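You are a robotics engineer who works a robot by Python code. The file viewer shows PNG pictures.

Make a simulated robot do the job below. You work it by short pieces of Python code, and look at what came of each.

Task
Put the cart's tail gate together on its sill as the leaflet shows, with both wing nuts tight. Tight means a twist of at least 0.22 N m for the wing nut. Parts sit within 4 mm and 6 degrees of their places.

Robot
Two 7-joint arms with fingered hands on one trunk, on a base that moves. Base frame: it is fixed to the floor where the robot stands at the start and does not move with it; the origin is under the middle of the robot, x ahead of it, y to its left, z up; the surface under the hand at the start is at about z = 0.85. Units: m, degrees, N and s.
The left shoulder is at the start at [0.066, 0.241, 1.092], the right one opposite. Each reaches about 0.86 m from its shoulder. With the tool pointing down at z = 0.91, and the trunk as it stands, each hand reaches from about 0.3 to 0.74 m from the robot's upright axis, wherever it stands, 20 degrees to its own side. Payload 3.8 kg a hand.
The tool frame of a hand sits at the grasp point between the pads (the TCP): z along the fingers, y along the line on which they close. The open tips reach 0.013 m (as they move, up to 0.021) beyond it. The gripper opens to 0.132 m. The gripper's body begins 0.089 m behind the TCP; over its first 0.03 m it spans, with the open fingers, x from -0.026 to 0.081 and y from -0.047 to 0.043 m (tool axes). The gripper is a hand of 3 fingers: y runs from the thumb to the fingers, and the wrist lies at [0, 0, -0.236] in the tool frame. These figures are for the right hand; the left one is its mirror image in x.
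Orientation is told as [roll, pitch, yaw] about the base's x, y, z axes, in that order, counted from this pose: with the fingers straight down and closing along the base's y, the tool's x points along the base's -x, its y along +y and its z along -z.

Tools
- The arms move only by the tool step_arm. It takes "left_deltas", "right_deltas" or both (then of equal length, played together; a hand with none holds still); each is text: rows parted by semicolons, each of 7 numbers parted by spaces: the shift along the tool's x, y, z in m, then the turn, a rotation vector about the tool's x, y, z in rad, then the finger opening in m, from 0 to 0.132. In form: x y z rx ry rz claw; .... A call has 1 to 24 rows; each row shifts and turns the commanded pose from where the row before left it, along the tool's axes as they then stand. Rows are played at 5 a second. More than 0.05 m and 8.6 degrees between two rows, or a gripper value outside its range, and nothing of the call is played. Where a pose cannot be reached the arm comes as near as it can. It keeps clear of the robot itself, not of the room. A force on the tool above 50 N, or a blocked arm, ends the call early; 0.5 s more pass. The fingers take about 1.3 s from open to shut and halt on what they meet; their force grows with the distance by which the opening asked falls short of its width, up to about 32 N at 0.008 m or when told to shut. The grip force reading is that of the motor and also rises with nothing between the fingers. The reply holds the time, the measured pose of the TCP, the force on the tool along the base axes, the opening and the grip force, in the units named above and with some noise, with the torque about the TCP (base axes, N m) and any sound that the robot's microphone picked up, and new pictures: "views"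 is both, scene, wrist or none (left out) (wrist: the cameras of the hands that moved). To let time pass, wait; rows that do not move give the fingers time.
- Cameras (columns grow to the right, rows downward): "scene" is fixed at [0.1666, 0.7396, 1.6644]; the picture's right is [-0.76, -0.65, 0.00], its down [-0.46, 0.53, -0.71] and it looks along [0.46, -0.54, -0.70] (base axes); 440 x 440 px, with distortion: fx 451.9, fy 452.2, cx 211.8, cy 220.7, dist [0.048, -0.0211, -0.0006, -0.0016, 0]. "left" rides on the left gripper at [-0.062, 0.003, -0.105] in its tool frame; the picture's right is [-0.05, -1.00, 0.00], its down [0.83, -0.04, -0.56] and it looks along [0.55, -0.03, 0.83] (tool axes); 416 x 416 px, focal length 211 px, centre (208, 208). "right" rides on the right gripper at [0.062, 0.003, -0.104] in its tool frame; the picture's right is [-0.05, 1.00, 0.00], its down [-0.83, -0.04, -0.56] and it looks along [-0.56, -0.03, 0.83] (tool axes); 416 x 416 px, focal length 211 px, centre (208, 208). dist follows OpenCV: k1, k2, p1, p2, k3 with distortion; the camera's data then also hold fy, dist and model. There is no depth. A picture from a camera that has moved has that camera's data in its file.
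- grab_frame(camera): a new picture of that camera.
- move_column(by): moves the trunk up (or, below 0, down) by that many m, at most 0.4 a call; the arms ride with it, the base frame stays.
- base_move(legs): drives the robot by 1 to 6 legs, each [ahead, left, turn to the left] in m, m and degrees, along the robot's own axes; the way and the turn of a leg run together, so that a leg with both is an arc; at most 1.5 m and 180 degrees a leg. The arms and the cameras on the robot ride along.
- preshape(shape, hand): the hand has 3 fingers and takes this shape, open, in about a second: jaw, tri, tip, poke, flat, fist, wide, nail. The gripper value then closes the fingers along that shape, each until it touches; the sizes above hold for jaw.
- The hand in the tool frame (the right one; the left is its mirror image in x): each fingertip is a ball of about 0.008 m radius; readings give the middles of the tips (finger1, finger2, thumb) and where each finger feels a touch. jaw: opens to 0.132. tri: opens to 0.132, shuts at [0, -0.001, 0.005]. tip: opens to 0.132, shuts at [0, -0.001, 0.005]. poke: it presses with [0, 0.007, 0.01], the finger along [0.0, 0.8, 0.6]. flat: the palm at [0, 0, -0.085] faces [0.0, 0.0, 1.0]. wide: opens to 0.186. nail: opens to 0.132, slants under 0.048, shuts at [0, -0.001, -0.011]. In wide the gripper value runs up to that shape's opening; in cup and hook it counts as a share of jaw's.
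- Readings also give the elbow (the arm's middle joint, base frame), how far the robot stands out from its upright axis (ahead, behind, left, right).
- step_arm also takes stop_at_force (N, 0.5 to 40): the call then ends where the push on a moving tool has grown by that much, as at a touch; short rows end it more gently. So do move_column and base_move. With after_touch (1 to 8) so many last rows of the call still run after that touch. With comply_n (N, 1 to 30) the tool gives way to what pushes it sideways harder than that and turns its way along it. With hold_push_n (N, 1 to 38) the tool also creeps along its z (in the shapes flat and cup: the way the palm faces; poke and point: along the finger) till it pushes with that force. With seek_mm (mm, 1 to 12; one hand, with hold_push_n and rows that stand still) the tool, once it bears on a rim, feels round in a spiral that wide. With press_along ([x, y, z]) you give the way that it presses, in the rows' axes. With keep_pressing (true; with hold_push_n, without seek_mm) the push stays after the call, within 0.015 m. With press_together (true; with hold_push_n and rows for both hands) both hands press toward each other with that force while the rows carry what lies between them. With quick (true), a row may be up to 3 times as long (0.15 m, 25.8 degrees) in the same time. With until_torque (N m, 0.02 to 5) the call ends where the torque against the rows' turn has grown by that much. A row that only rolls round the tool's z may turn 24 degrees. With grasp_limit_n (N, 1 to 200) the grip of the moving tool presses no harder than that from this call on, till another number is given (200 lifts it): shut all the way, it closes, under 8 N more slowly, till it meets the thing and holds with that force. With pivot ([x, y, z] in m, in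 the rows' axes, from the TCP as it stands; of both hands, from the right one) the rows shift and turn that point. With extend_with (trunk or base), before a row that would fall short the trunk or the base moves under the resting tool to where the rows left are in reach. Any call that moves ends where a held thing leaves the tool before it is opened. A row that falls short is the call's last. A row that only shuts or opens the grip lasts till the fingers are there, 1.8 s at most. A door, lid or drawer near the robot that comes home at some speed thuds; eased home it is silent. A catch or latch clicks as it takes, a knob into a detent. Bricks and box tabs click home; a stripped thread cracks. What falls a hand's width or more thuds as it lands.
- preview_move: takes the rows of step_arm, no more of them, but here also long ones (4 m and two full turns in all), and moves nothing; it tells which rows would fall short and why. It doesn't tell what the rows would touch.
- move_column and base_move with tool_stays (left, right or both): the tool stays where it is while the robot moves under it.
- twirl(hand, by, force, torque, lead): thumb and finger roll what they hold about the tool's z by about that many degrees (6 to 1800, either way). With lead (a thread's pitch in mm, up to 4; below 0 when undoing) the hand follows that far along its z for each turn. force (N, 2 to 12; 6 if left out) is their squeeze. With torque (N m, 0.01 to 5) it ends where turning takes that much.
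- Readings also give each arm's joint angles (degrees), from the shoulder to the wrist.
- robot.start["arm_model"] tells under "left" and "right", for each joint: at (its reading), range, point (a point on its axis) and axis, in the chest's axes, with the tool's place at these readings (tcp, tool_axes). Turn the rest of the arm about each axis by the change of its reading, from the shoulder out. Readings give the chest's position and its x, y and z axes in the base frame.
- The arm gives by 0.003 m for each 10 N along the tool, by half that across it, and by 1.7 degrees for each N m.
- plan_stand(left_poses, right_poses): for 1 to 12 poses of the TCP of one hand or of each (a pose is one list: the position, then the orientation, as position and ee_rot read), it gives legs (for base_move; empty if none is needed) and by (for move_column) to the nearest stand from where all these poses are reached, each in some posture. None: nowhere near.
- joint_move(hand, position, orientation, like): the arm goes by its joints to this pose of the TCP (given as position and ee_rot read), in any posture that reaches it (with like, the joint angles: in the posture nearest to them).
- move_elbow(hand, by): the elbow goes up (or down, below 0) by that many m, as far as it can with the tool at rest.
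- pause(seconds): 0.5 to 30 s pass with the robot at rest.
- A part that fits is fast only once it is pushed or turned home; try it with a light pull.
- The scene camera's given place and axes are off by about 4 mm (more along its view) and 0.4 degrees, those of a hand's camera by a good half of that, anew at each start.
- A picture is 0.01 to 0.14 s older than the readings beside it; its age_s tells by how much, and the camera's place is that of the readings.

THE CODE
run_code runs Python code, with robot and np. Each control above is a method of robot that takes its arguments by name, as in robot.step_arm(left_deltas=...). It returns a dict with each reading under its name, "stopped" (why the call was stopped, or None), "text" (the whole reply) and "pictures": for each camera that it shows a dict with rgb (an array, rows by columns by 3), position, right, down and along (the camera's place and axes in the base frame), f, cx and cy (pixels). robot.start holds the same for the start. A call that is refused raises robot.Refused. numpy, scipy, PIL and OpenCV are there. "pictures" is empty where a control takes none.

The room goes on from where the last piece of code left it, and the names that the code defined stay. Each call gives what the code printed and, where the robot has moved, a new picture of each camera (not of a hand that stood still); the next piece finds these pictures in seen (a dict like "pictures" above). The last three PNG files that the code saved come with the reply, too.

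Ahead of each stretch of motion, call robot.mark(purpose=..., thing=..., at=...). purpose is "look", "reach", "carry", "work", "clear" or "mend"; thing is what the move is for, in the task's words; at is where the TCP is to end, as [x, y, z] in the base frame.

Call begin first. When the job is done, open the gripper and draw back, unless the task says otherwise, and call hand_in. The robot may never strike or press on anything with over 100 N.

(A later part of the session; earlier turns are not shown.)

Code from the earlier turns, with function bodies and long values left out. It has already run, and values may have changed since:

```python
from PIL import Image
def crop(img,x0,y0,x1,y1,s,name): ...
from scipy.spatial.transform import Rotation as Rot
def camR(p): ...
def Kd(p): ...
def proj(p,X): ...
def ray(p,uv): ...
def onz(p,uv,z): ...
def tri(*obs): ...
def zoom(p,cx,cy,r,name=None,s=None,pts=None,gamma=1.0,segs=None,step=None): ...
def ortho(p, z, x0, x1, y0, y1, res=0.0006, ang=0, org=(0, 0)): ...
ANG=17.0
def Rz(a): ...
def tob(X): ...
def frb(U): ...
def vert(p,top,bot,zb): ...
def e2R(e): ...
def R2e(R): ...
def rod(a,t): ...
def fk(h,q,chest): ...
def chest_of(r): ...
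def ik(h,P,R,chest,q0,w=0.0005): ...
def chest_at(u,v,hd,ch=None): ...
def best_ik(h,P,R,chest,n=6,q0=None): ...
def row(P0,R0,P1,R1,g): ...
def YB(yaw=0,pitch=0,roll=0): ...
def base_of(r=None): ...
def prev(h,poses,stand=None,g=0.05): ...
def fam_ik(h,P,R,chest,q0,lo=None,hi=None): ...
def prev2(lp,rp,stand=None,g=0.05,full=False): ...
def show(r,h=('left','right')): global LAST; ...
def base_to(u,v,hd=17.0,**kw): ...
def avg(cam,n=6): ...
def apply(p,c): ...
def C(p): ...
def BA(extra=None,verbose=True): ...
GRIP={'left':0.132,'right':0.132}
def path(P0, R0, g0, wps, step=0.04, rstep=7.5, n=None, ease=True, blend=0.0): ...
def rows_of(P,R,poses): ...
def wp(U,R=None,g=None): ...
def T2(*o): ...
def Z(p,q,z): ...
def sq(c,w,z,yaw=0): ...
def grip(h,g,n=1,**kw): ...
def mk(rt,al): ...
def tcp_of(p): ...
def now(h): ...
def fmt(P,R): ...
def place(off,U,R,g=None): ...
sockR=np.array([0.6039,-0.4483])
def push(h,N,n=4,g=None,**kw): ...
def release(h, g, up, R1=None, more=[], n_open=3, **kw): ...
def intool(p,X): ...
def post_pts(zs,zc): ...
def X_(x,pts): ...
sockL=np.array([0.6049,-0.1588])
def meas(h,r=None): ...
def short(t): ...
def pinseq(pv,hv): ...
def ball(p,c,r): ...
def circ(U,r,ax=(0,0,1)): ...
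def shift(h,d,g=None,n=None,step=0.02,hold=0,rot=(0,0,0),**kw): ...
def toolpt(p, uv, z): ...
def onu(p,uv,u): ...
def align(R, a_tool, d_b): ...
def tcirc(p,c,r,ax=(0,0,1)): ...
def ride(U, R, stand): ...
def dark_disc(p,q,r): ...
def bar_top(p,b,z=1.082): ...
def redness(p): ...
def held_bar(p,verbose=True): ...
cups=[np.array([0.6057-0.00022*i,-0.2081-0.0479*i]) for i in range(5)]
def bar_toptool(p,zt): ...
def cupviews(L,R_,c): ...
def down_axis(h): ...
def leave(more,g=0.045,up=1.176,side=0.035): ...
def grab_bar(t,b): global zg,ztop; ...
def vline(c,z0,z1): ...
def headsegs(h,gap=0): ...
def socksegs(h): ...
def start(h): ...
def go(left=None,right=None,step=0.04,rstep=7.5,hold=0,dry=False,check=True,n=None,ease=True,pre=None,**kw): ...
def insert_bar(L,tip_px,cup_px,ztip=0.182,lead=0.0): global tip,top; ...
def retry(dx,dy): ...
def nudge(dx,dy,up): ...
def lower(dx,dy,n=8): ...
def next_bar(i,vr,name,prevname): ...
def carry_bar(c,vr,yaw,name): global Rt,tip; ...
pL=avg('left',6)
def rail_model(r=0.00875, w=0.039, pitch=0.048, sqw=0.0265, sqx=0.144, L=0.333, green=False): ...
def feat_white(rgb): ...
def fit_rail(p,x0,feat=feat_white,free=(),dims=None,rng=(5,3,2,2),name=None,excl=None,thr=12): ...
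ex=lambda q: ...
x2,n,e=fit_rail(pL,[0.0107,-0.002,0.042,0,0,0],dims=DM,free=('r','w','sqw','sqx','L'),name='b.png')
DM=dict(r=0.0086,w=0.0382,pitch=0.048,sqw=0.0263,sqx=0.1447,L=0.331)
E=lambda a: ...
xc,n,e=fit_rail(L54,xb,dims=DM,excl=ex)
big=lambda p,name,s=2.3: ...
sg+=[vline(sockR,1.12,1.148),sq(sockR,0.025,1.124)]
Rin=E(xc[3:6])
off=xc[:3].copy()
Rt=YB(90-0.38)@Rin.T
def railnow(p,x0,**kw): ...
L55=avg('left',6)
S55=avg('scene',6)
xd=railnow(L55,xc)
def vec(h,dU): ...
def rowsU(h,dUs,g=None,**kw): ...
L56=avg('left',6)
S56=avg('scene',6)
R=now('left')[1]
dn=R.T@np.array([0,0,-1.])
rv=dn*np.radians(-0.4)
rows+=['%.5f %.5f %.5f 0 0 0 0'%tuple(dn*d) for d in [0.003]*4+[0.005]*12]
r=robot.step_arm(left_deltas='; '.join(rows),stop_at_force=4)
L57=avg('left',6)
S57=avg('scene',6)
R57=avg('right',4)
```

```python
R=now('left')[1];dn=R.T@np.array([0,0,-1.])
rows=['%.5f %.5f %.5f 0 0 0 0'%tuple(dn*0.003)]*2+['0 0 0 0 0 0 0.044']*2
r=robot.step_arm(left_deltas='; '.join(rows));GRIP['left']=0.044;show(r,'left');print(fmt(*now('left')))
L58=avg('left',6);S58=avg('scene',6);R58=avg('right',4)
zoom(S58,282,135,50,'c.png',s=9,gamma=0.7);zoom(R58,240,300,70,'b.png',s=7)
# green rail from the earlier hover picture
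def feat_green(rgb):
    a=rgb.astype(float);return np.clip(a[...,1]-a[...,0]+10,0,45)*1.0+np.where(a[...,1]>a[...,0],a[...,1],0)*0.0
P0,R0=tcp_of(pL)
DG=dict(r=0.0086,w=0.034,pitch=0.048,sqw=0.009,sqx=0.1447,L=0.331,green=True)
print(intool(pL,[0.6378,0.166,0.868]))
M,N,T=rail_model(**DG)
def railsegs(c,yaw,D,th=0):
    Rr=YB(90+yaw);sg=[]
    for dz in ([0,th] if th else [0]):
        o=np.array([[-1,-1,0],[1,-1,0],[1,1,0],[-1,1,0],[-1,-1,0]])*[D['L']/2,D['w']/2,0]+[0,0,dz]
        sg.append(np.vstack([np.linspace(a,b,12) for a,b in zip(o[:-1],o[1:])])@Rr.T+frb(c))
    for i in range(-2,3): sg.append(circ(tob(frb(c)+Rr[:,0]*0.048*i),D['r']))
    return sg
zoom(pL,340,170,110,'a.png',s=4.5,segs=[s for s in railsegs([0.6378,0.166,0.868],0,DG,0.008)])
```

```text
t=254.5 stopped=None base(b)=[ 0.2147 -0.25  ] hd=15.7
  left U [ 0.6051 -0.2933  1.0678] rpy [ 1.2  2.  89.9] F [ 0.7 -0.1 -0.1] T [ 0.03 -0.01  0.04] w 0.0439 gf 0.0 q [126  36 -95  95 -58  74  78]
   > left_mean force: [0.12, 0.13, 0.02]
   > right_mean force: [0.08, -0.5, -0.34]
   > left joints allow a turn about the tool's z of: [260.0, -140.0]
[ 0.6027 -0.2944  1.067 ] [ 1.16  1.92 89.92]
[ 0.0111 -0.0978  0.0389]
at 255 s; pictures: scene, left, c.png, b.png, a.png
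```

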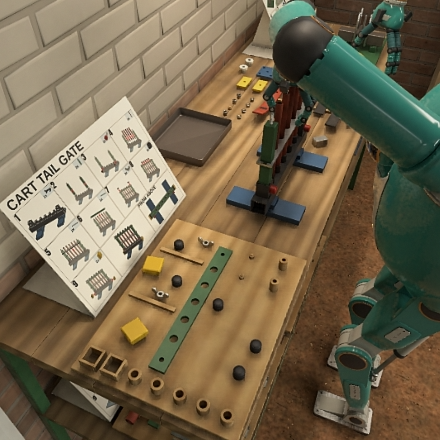

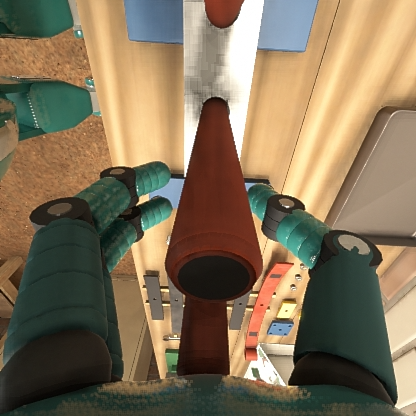

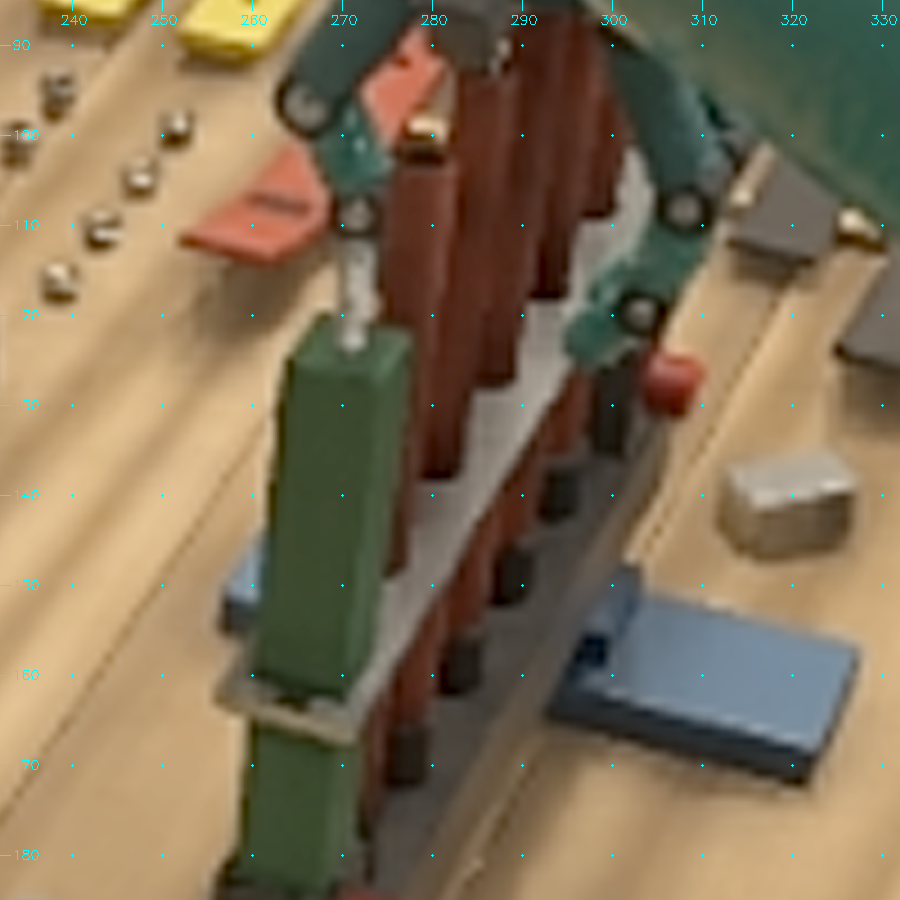

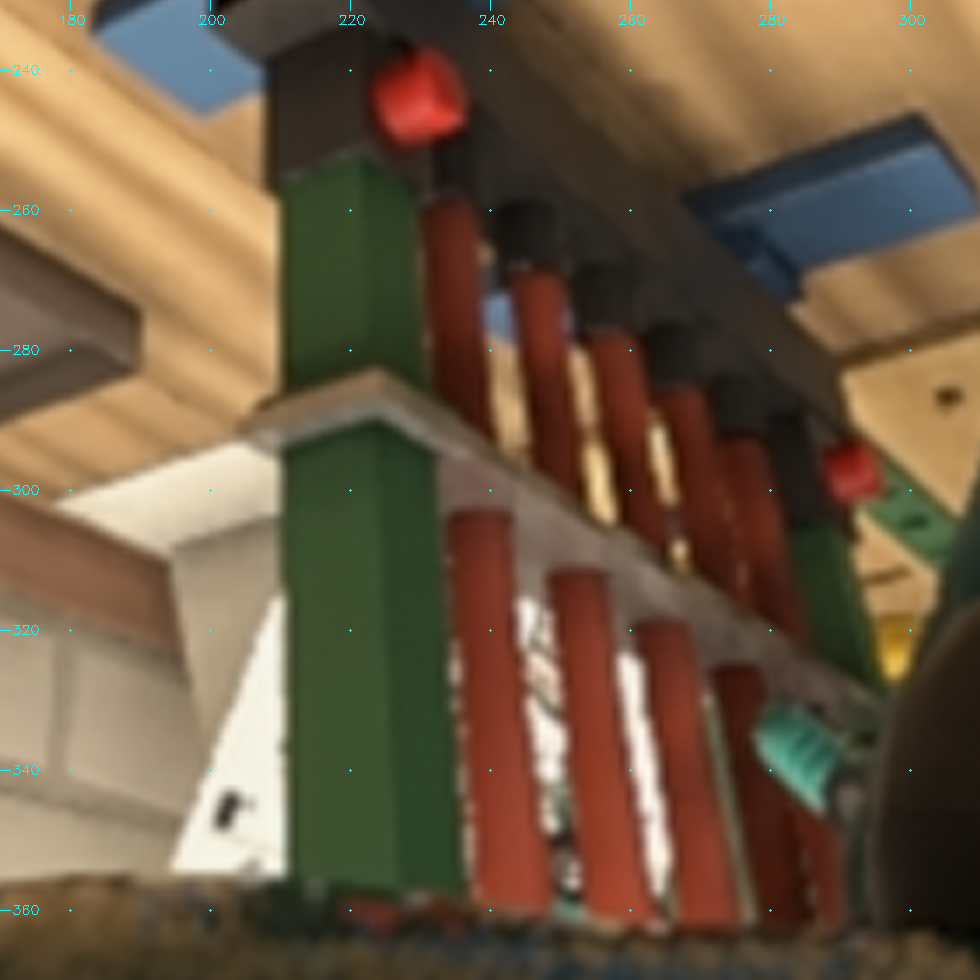

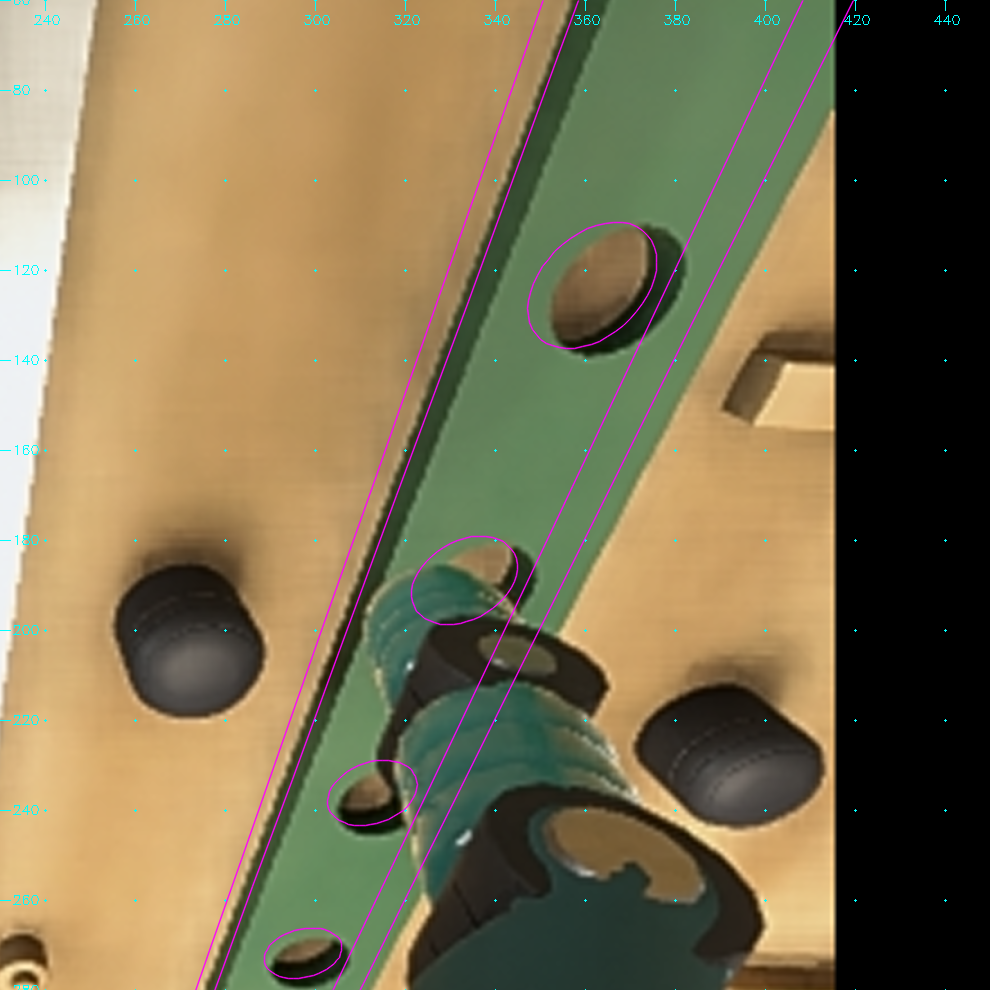

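```python
def feat_green(rgb):
    a=rgb.astype(float)
    # bright green top face high; wood, dark walls low
    return np.where(a[...,1]-a[...,0]>-5,a[...,1],np.clip(a[...,1]-3*(a[...,0]-a[...,1]-5),20,255))
def feat_green(rgb):
    a=rgb.astype(float);return np.minimum(a[...,1],110+3.0*(a[...,1]-a[...,0]))
def in_tool_pose(p,c,Rw):
    P,R=tcp_of(p);return np.r_[R.T@(frb(c)-P),Rot.from_matrix(R.T@Rw).as_euler('xyz',degrees=True)]
exg=lambda q:(q[:,1]>182)&(q[:,1]<300)&(q[:,0]>308+(q[:,1]-200)*0.12)
x0=in_tool_pose(pL,[0.6415,0.1655,0.869],YB(90))
xg,n,e=fit_rail(pL,x0,feat=feat_green,dims=DG,free=('w','L','sqw','sqx'),excl=exg,name='a.png');print(xg.round(4),n,e)
P,R=tcp_of(pL);print(tob(P+R@xg[:3]),R2e(Rz(-ANG)@R@E(xg[3:6])))
print('mid rail in that picture',tob(P+R@x2[:3]))
for nm,q,z in (('c3',(272.5,207),0.875),('c4',(397,232),0.875),('c1',(123,117),0.875)): print(nm,Z(pL,q,z))
im=ortho(C(S58),0.872,0.46,0.80,-0.04,0.34,0.0004,ANG);Image.fromarray(im).save('b.png')
```

```text
[ 0.011  -0.0996  0.0378 -0.6612  0.2192  0.6171  0.0348  0.3327  0.009   0.145 ] 151 0.10482442690241311
[0.6396 0.1661 0.8691] [ 0.6602 -0.0086 89.5734]
mid rail in that picture [0.5425 0.1658 0.8657]
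c3 [0.5915 0.153  0.875 ]
c4 [0.7003 0.1342 0.875 ]
c1 [0.488  0.2117 0.875 ]
at 255 s; pictures: a.png, b.png
```

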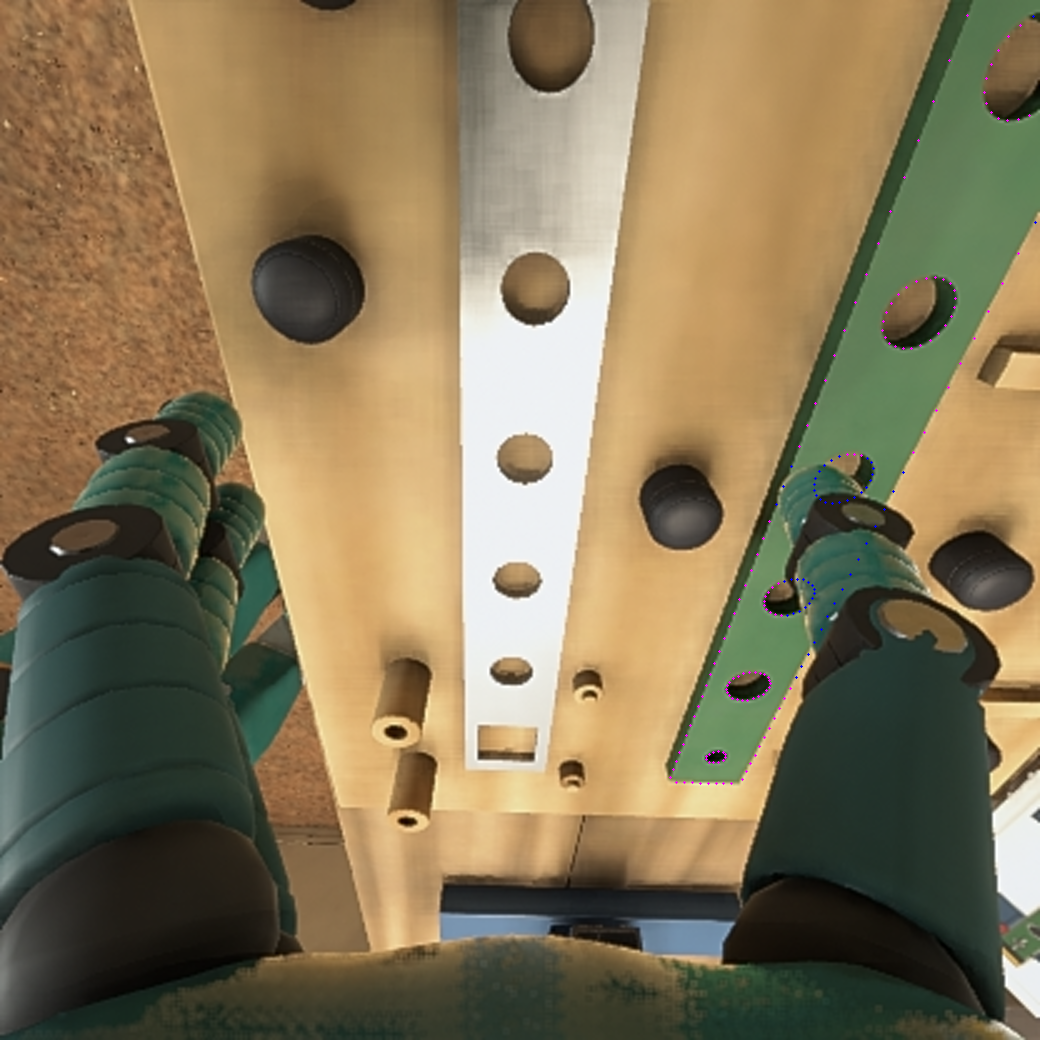

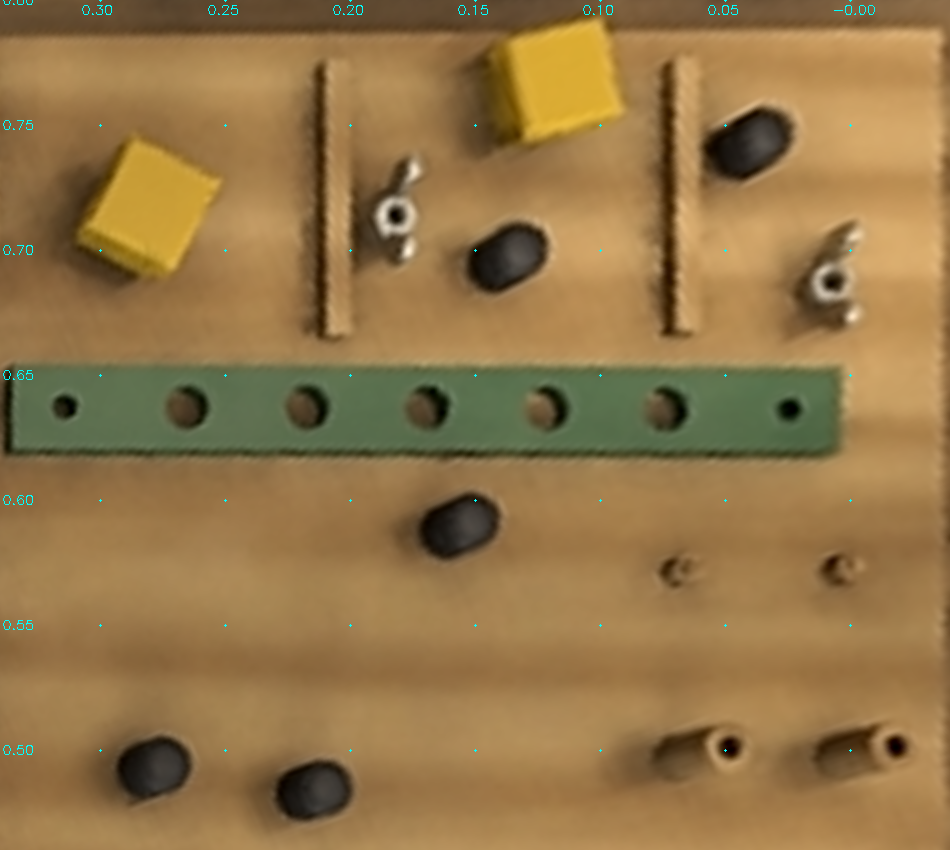

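```python
DG=dict(r=0.0086,w=0.0348,pitch=0.048,sqw=0.009,sqx=0.1449,L=0.3327,green=True)
Rn=now('left')[1]
W=[wp([0.6035,-0.294,1.12],Rn),wp([0.604,-0.288,1.175],YB(88)),wp([0.612,-0.15,1.19],YB(35)),wp([0.628,0.04,1.12],YB(-35)),wp([0.638,0.160,0.99],YB(-85)),wp([0.639,0.173,0.905],YB(-90.3))]
pl=go(left=W,step=0.048,rstep=8.3,dry=True)
for P,R,g in pl['left']: print(tob(P).round(3),round(R2e(Rz(-ANG)@R)[2]),end='; ')
```

```text
26 rows; preview: every row is in reach
[ 0.603 -0.294  1.091] 90; [ 0.604 -0.293  1.139] 89; [ 0.604 -0.286  1.176] 86; [ 0.605 -0.273  1.181] 78; [ 0.606 -0.254  1.185] 70; [ 0.607 -0.23   1.187] 61; [ 0.609 -0.204  1.189] 53; [ 0.61  -0.178  1.19 ] 45; [ 0.612 -0.154  1.19 ] 37; [ 0.613 -0.132  1.189] 28; [ 0.615 -0.109  1.185] 20; [ 0.617 -0.087  1.18 ] 12; [ 0.619 -0.064  1.172] 3; [ 0.621 -0.041  1.162] -5; [ 0.623 -0.018  1.152] -13; [0.625 0.004 1.14 ] -21; [0.627 0.026 1.128] -30; [0.629 0.047 1.116] -38; [0.631 0.07  1.101] -46; [0.632 0.093 1.083] -54; [0.634 0.115 1.063] -63; [0.636 0.135 1.039] -71; [0.637 0.152 1.011] -79; [0.638 0.164 0.976] -86; [0.639 0.171 0.929] -89; [0.639 0.173 0.905] -90;
at 255 s; pictures: scene
```

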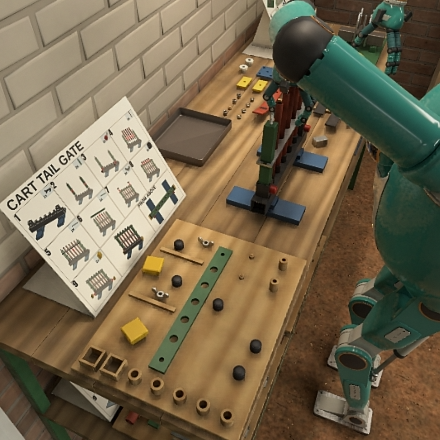

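```python
robot.mark(purpose="clear",thing="mid rail",at=[float(a) for a in frb([0.604,-0.292,1.175])])
r=go(left=[wp([0.604,-0.292,1.175],YB(89))],n=3,ease=False)
robot.mark(purpose="reach",thing="top rail",at=[float(a) for a in frb([0.639,0.173,0.876])])
r=go(left=[w if i<len(W[2:])-1 else (w[0],w[1],0.043) for i,w in enumerate(W[2:])],step=0.048,rstep=8.4)
L59=avg('left',6)
x0=in_tool_pose(L59,[0.639,0.166,0.8695],YB(-90.3))
exf=lambda q:(q[:,1]>155)&(q[:,1]<235)&(abs(q[:,0]-209)>36)
xg,n,e=fit_rail(L59,x0,feat=feat_green,dims=DG,excl=exf,name='a.png',rng=(7,4,2,2));print((xg*[1e3,1e3,1e3,1,1,1]).round(2),n,e)
P,R=tcp_of(L59);print(tob(P+R@xg[:3]),R2e(Rz(-ANG)@R@E(xg[3:6])))
```

```text
t=255.6 stopped=None base(b)=[ 0.2147 -0.25  ] hd=15.7
  left U [ 0.6048 -0.2929  1.1765] rpy [ 0.   0.4 89.1] F [-0.2 -0.9 -0.4] T [ 0.02 -0.01  0.04] w 0.0439 gf 0.0 q [134  37 -90  85 -51  88  73]
   > left joints allow a turn about the tool's z of: [250.0, -140.0]
   now left [ 0.6047 -0.2932  1.1764] [ 0.03  0.44 89.  ] err mm [ 0.7 -1.2  1.4]
t=260.7 stopped=None base(b)=[ 0.2147 -0.25  ] hd=15.7
  left U [0.6393 0.1747 0.9053] rpy [  0.2   0.3 -90.2] F [-0.3 -0.6 -0.6] T [0.02 0.02 0.  ] w 0.0439 gf 0.1 q [  77   91  -83  101  -83   70 -152]
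   > left joints allow a turn about the tool's z of: [20.0, -320.0]
   now left [0.639  0.1751 0.9048] [  0.14   0.16 -90.21] err mm [-0.   2.1 -0.2]
[-6.89 -2.34 36.59 -0.45 -0.04  0.26] 190 0.2792099081427209
[0.6367 0.1684 0.8681] [  0.5899   0.1232 -90.4726]
at 261 s; pictures: scene, left, a.png
```

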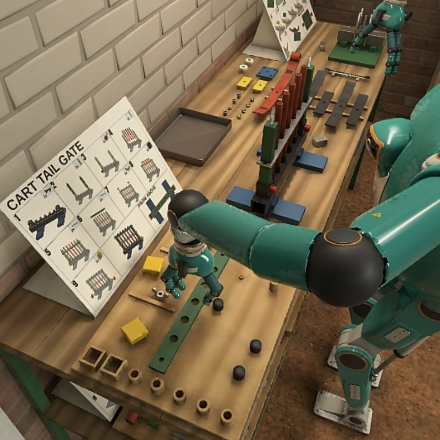

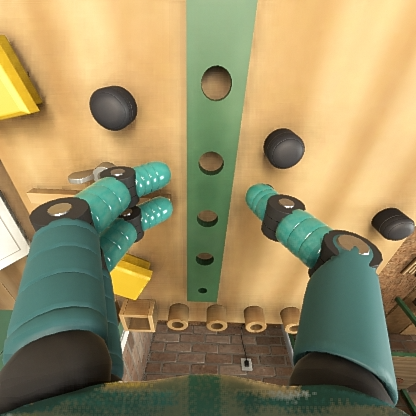

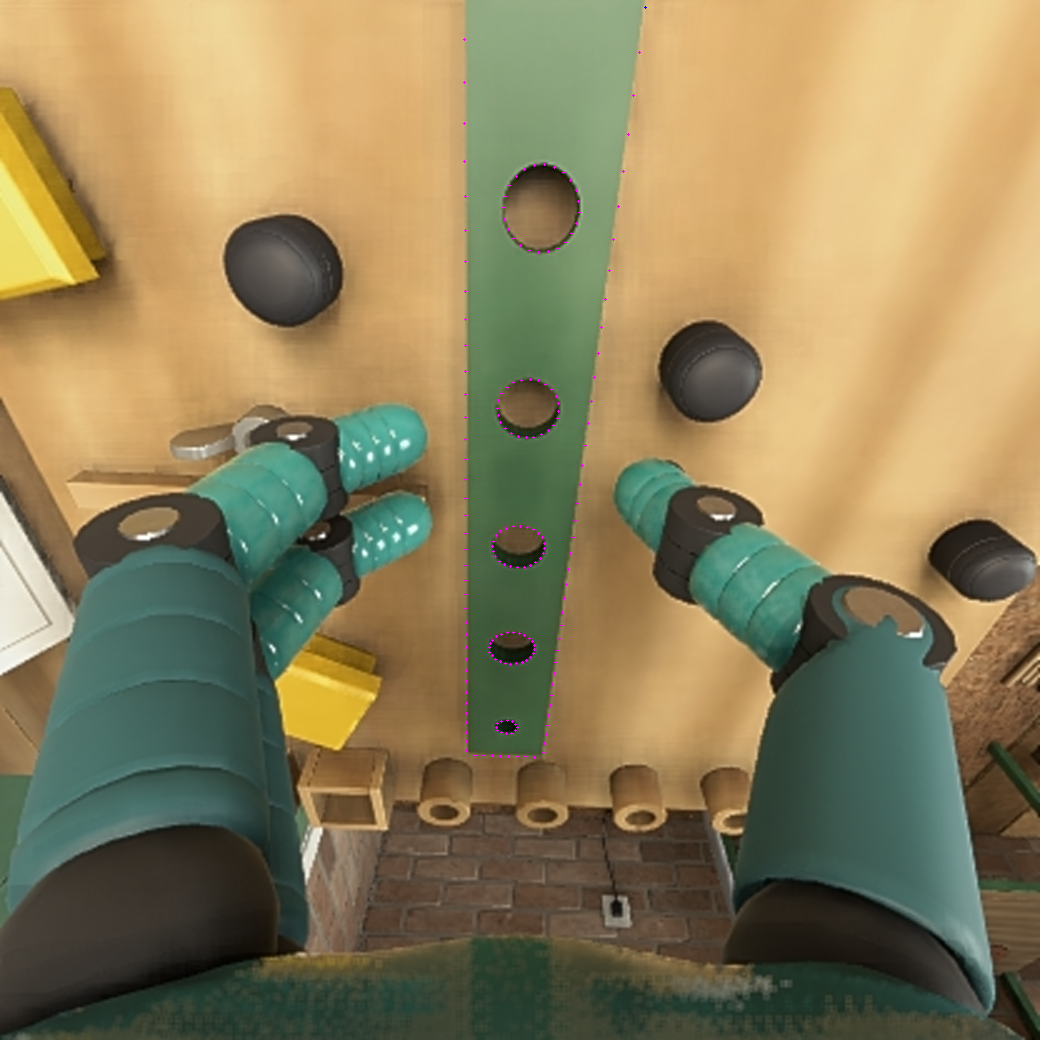

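```python
zb=0.0366+0.008
print('c3',toolpt(L59,(284.5,150),zb-0.014),'c4',toolpt(L59,(113,108),zb-0.014))
print('wing far',toolpt(L59,(70,178),zb-0.018),'hub',toolpt(L59,(101,173),zb-0.010),'strip end',toolpt(L59,(171,196),zb-0.005))
zoom(L59,115,190,60,'a.png',s=8)
zoom(L59,40,85,50,'b.png',s=8)
zoom(L59,130,277,30,'c.png',s=14)
```

```text
c3 [-0.0208 -0.0489  0.0306] c4 [-0.04    0.0563  0.0306]
wing far [0.0045 0.0922 0.0266] hub [0.0035 0.0747 0.0346] strip end [0.0229 0.027  0.0396]
at 261 s; pictures: a.png, b.png, c.png
```

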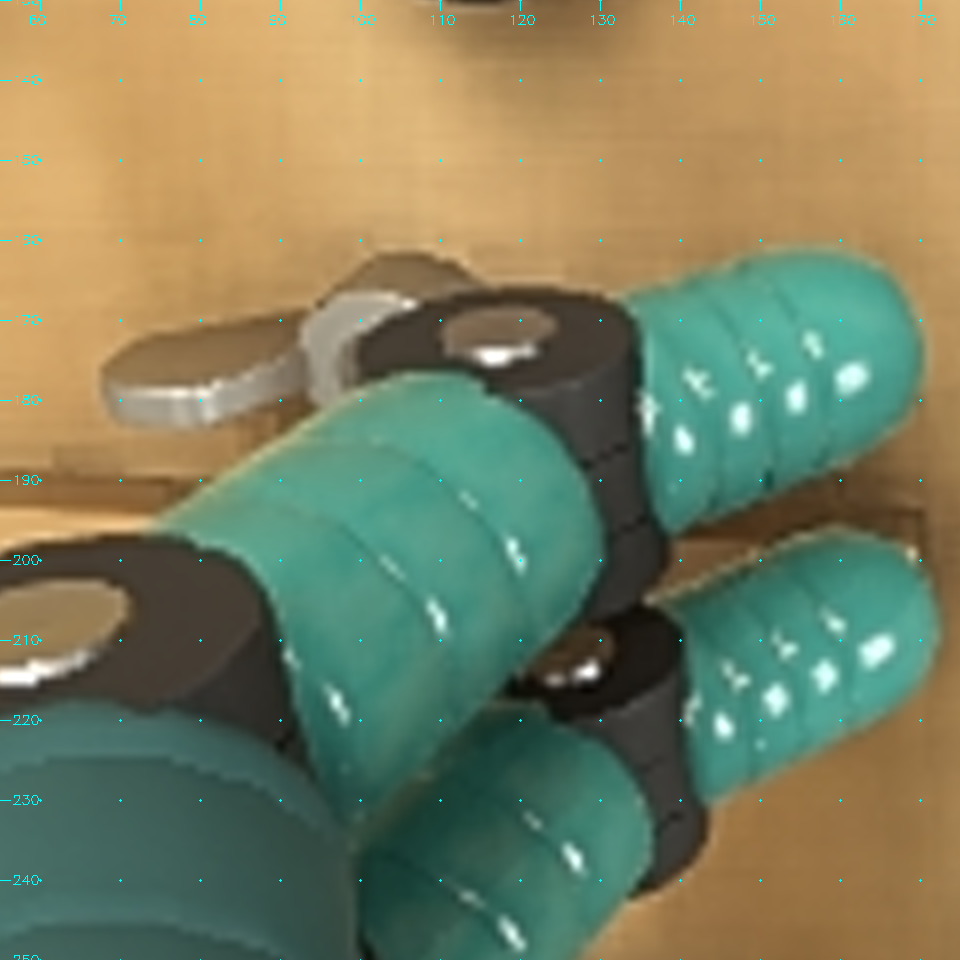

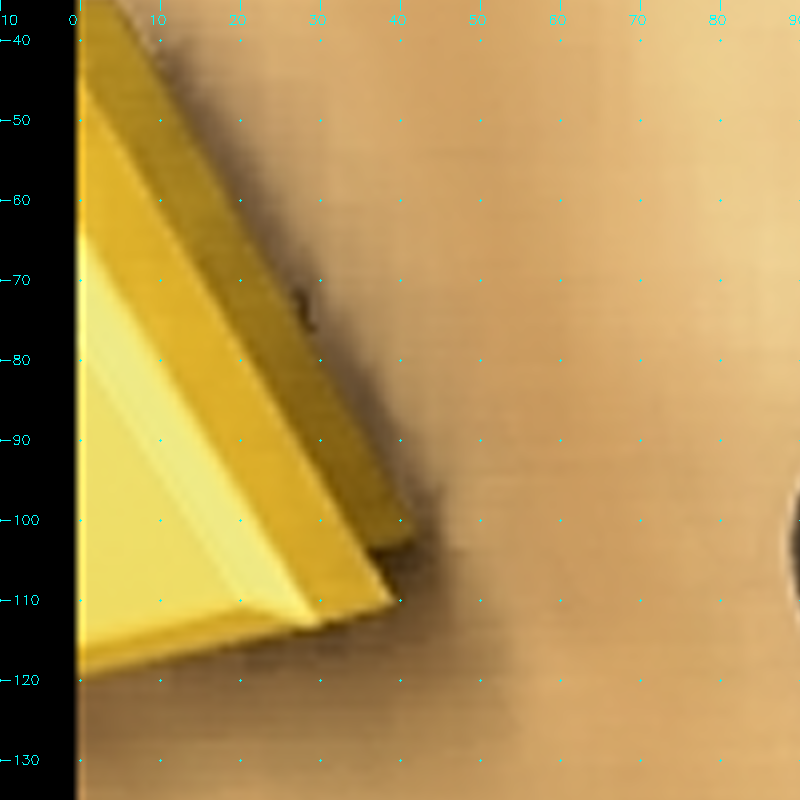

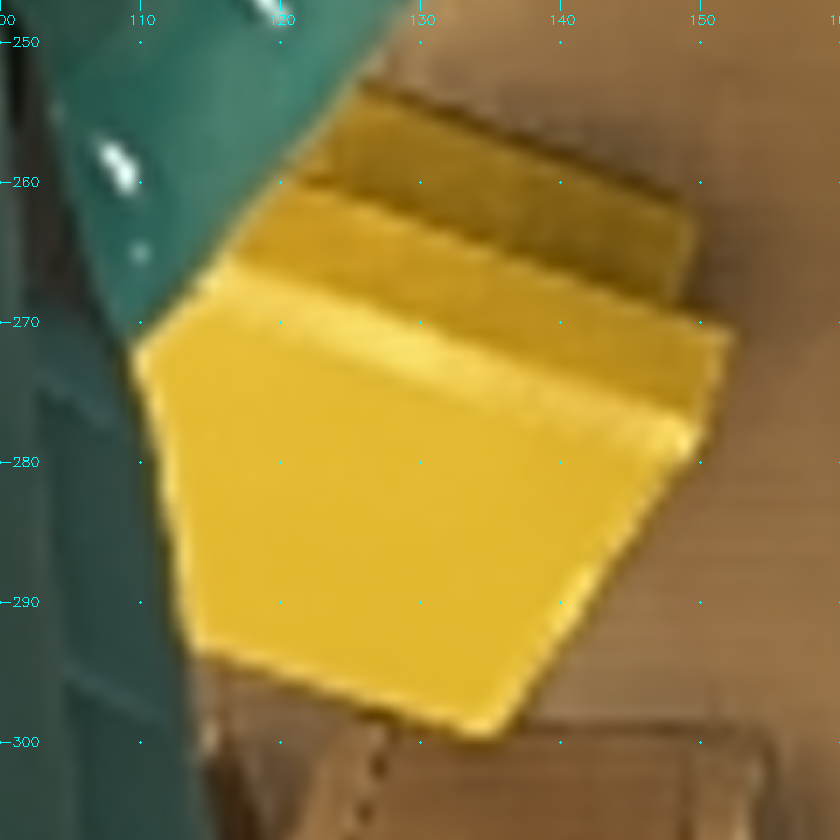

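```python
rows=['-0.0015 -0.0013 0.012 0 0 0 0.041','0 0 0.010 0 0 0 0.041']
r=robot.step_arm(left_deltas='; '.join(rows));GRIP['left']=0.041;show(r,'left')
p=avg('left',4);xg2,n,e=fit_rail(p,xg-[-0.0015,-0.0013,0.022,0,0,0],feat=feat_green,dims=DG,excl=lambda q:(q[:,1]>155)&(q[:,1]<235)&(abs(q[:,0]-209)>22),name='a.png',rng=(7,4,2,2));print((xg2*[1e3,1e3,1e3,1,1,1]).round(2),n,e)
```

```text
t=261.5 stopped=None base(b)=[ 0.2147 -0.25  ] hd=15.7
  left U [0.6399 0.1736 0.8842] rpy [  0.2   0.5 -90.2] F [-0.2 -0.2 -0.2] T [-0.02 -0.   -0.03] w 0.0402 gf 0.1 q [  75   89  -84  101  -85   68 -152]
   > left joints allow a turn about the tool's z of: [20.0, -320.0]
[-5.02 -1.4  15.97 -0.52 -0.    0.28] 174 0.27766986161131496
at 262 s; pictures: scene, left, a.png
```

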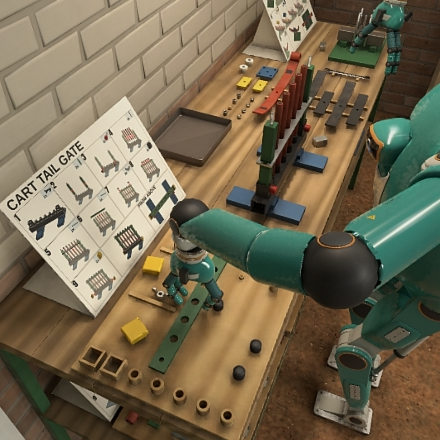

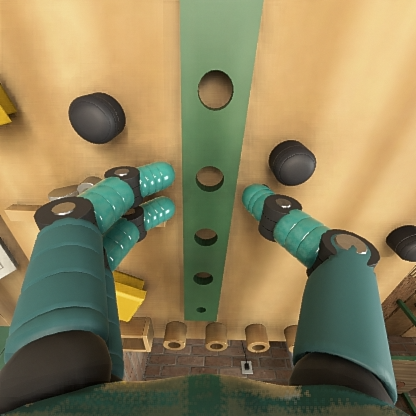

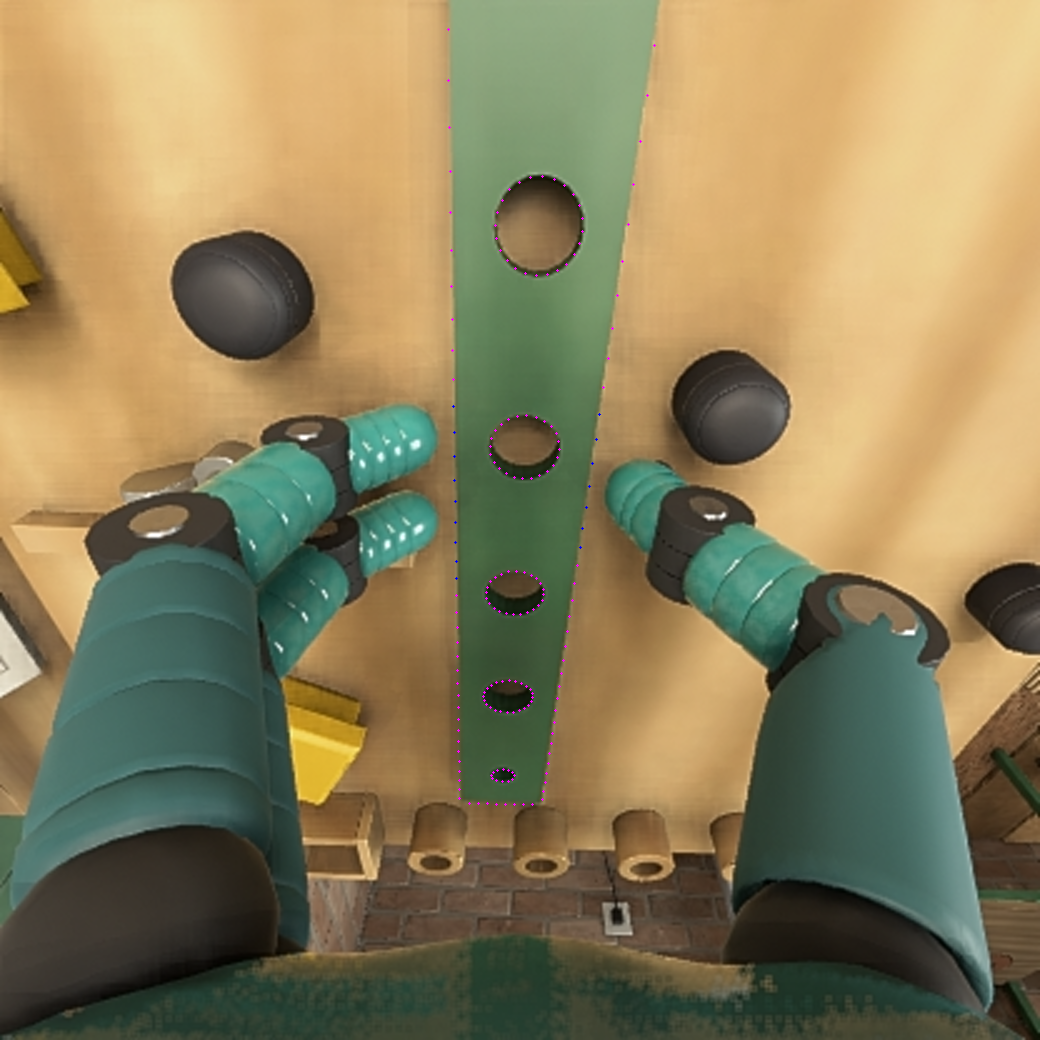

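```python
rows=['0 0 0.004 0 0 0 0.041']*2+['0 0 0 0 0 0 0.041']*3
r=robot.step_arm(left_deltas='; '.join(rows),hold_push_n=5);show(r,'left');print(r['left_fingertips'])
if r['stopped'] is None and r['left_ft_force'][2]>2:
    r=push('left',5,n=6,g=0.0);GRIP['left']=0.0;print(r['left_fingertips'])
p=avg('left',4);xg3,n,e=fit_rail(p,xg2-[0,0,0.009,0,0,0],feat=feat_green,dims=DG,excl=lambda q:(q[:,1]>155)&(q[:,1]<235)&(abs(q[:,0]-209)>18),name='a.png',rng=(7,4,2,2));print((xg3*[1e3,1e3,1e3,1,1,1]).round(2),n,e)
```

```text
t=262.9 stopped=None base(b)=[ 0.2147 -0.25  ] hd=15.7
  left U [0.6401 0.1738 0.8771] rpy [  0.3   0.4 -90. ] F [-0.8 -0.9  7.1] T [-0.05  0.06  0.05] w 0.0404 gf 0.0 q [  74   89  -84  100  -85   67 -152]
   > left_mean force: [-0.37, -0.35, 7.91]
   > left_touch: [[-0.013, 0.027, 0.0155], -, [-0.0018, -0.032, 0.0139]]
   > right_mean force: [-0.06, 0.15, -0.13]
   > left joints allow a turn about the tool's z of: [20.0, -320.0]
[[-0.0117, 0.0278, 0.0045], [0.012, 0.0294, 0.0048], [-0.0001, -0.0285, 0.0041]]
t=264.5 stopped=None base(b)=[ 0.2147 -0.25  ] hd=15.7
  left U [0.6398 0.1737 0.8798] rpy [  0.6   0.3 -90.3] F [-1.  -0.5  9.8] T [-0.02 -0.09 -0.04] w 0.0255 gf 31.9 q [  74   89  -84  100  -85   67 -152]
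   > left_mean force: [-0.88, -0.15, 7.24]
   > left_touch: [[-0.0108, 0.0149, 0.0113], [0.0114, 0.015, 0.0106], [-0.0021, -0.0181, 0.0103]]
   > right_mean force: [-0.11, 0.02, -0.08]
   > left joints allow a turn about the tool's z of: [20.0, -320.0]
   now [0.6401 0.1733 0.8802] [  0.51   0.24 -90.21]
[[-0.0118, 0.0168, 0.0034], [0.012, 0.017, 0.0022], [-0.0004, -0.016, 0.0007]]
[-4.77 -2.5  11.48 -0.34 -0.05  0.27] 173 0.30002047477423416
at 265 s; pictures: scene, left, a.png
```

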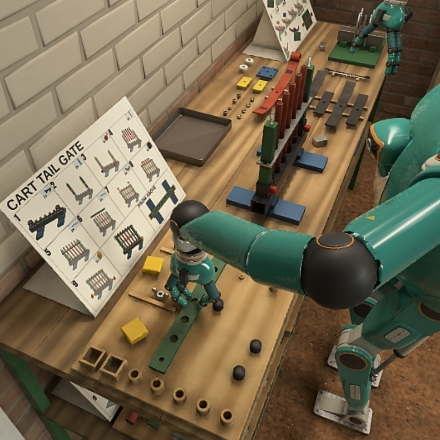

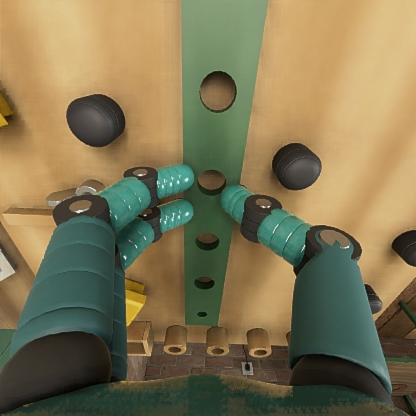

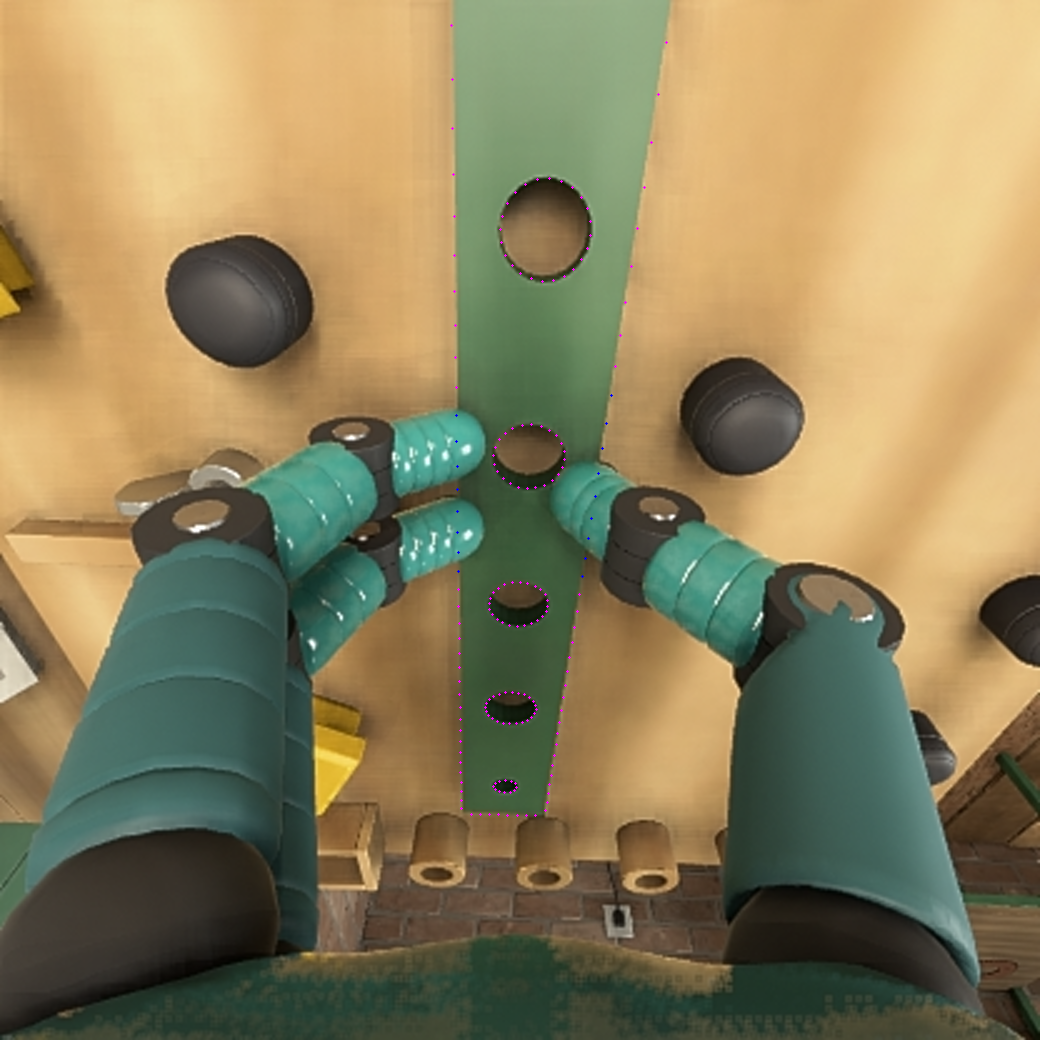

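```python
robot.mark(purpose="carry",thing="top rail",at=[float(a) for a in frb([0.607,-0.299,1.145])])
r=shift('left',[0,0,-0.016],n=4,hold=2)
print(r['left_fingertips'],r.get('left_touch'))
exg=lambda q:(q[:,1]>155)&(q[:,1]<235)&(abs(q[:,0]-209)>16)
p=avg('left',4);xg4,n,e=fit_rail(p,xg3,feat=feat_green,dims=DG,excl=exg,name='a.png',rng=(7,4,2,2));print((xg4*[1e3,1e3,1e3,1,1,1]).round(2),n,e)
```

```text
t=266.0 stopped=None base(b)=[ 0.2147 -0.25  ] hd=15.7
  left U [0.6384 0.1737 0.8932] rpy [  0.2   0.5 -90.2] F [-0.  -1.5 -5.7] T [ 0.02 -0.01 -0.04] w 0.0234 gf 32.4 q [  75   90  -83  101  -85   69 -152]
   > left_mean force: [-0.07, -0.09, -5.77]
   > left_touch: [[-0.0122, 0.0168, 0.0132], [0.0111, 0.0167, 0.0122], [-0.0022, -0.0171, 0.0121]]
   > right_mean force: [0.2, -0.15, 0.12]
   > left joints allow a turn about the tool's z of: [20.0, -320.0]
   now [0.6397 0.1736 0.8919] [  0.29   0.28 -90.18]
[[-0.012, 0.0175, 0.0035], [0.0122, 0.0176, 0.0042], [-0.0002, -0.0145, 0.0018]] [[-0.0122, 0.0168, 0.0132], [0.0111, 0.0167, 0.0122], [-0.0022, -0.0171, 0.0121]]
[-4.8  -1.56 12.28  1.84  0.34  0.18] 172 0.27841682887493696
at 266 s; pictures: scene, left, a.png
```

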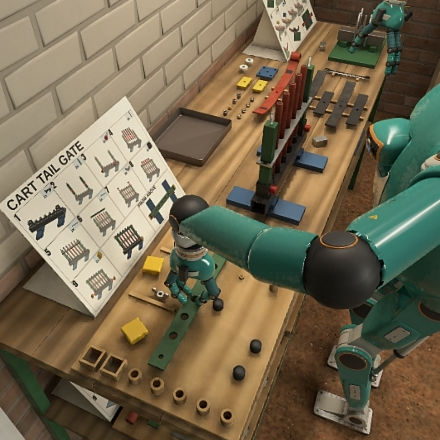

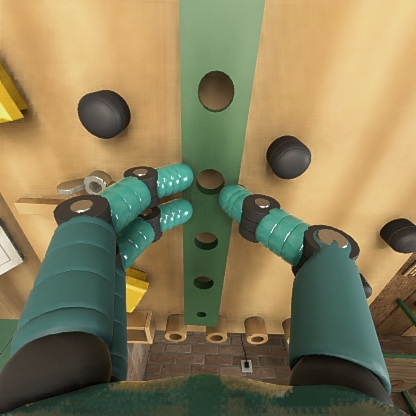

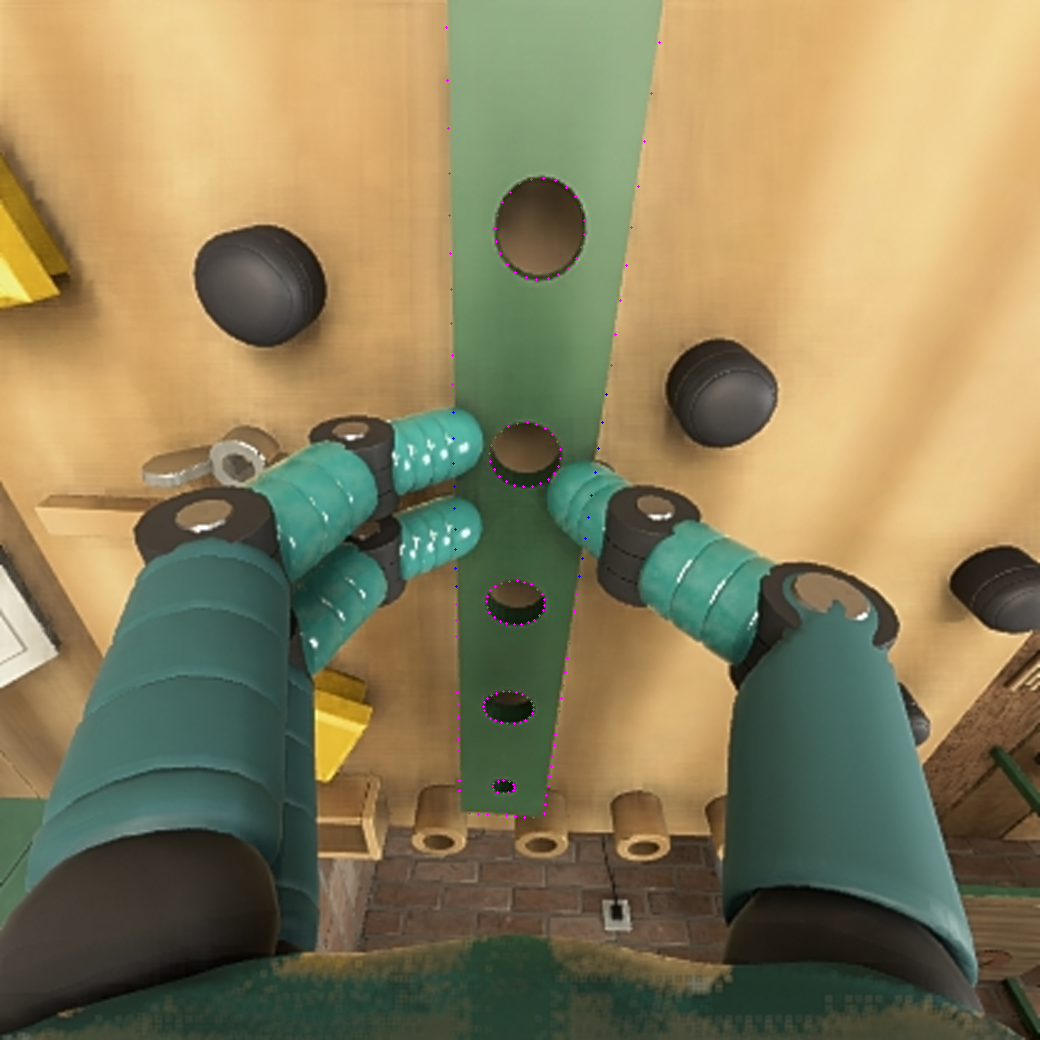

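```python
Rin=E(xg4[3:6]+[0,0.3,0]);off=xg4[:3].copy();Rt=YB(-90-0.3)@Rin.T;print(R2e(Rz(-ANG)@Rt))
W=[wp([0.638,0.170,0.97]),wp([0.628,0.125,1.12],Rt),wp([0.612,0.0,1.195],Rt),wp([0.607,-0.17,1.197],Rt),place(off,[0.6056,-0.304,1.165],Rt)]
r=go(left=W,step=0.033)
print(r['left_fingertips'],r.get('left_touch'))
L60=avg('left',6);S60=avg('scene',6)
def grail(p,x0,**kw):
    x,n,e=fit_rail(p,x0,feat=feat_green,dims=DG,excl=exg,**kw);print('in hand',(x*[1e3,1e3,1e3,1,1,1]).round(2),n,round(e,2))
    P,R=tcp_of(p);Rr=R@E(x[3:6]);c=P+R@x[:3]
    for i in (-3,-2,-1,0,1,2,3): print(i,tob(c+Rr[:,0]*(i*0.048 if abs(i)<3 else np.sign(i)*0.1449)).round(4))
    return x
xg5=grail(L60,xg4,name='a.png')
sg=[]
for cu in cups: sg+= [circ([cu[0]+0.0004,cu[1],1.1485],0.005)]
sg+=[vline(sockR,1.124,1.148),sq(sockR,0.025,1.124),vline(sockL,1.124,1.148),sq(sockL,0.025,1.124)]
zoom(L60,212,135,70,'b.png',s=7,segs=sg,gamma=0.7);zoom(L60,205,275,55,'c.png',s=9,segs=sg,gamma=0.7)
```

```text
[  1.8392  -0.645  -90.1372]
t=270.7 stopped=None base(b)=[ 0.2147 -0.25  ] hd=15.7
  left U [ 0.607  -0.3011  1.1736] rpy [  1.5  -0.5 -90.1] F [ 0.1 -0.4 -4.6] T [0. 0. 0.] w 0.0232 gf 31.9 q [121  34 -71  85 -66  98 -98]
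   > left_touch: [[-0.0121, 0.0167, 0.0124], [0.0094, 0.0169, 0.0132], [-0.0007, -0.0169, 0.0119]]
   > left joints allow a turn about the tool's z of: [70.0, -310.0]
   now left [ 0.6074 -0.3018  1.1745] [  1.48  -0.56 -90.09] err mm [ 0.6 -2.7 -2.8]
[[-0.0127, 0.0174, 0.0035], [0.0115, 0.0181, 0.004], [-0.0002, -0.0145, 0.0018]] [[-0.0121, 0.0167, 0.0124], [0.0094, 0.0169, 0.0132], [-0.0007, -0.0169, 0.0119]]
in hand [-4.89 -1.17 12.95  2.04  1.85  0.01] 169 0.21
-3 [ 0.6064 -0.4516  1.1583]
-2 [ 0.6065 -0.4027  1.1594]
-1 [ 0.6065 -0.3548  1.1605]
0 [ 0.6065 -0.3068  1.1615]
1 [ 0.6066 -0.2588  1.1626]
2 [ 0.6066 -0.2108  1.1637]
3 [ 0.6067 -0.1619  1.1648]
at 271 s; pictures: scene, left, a.png, b.png, c.png
```

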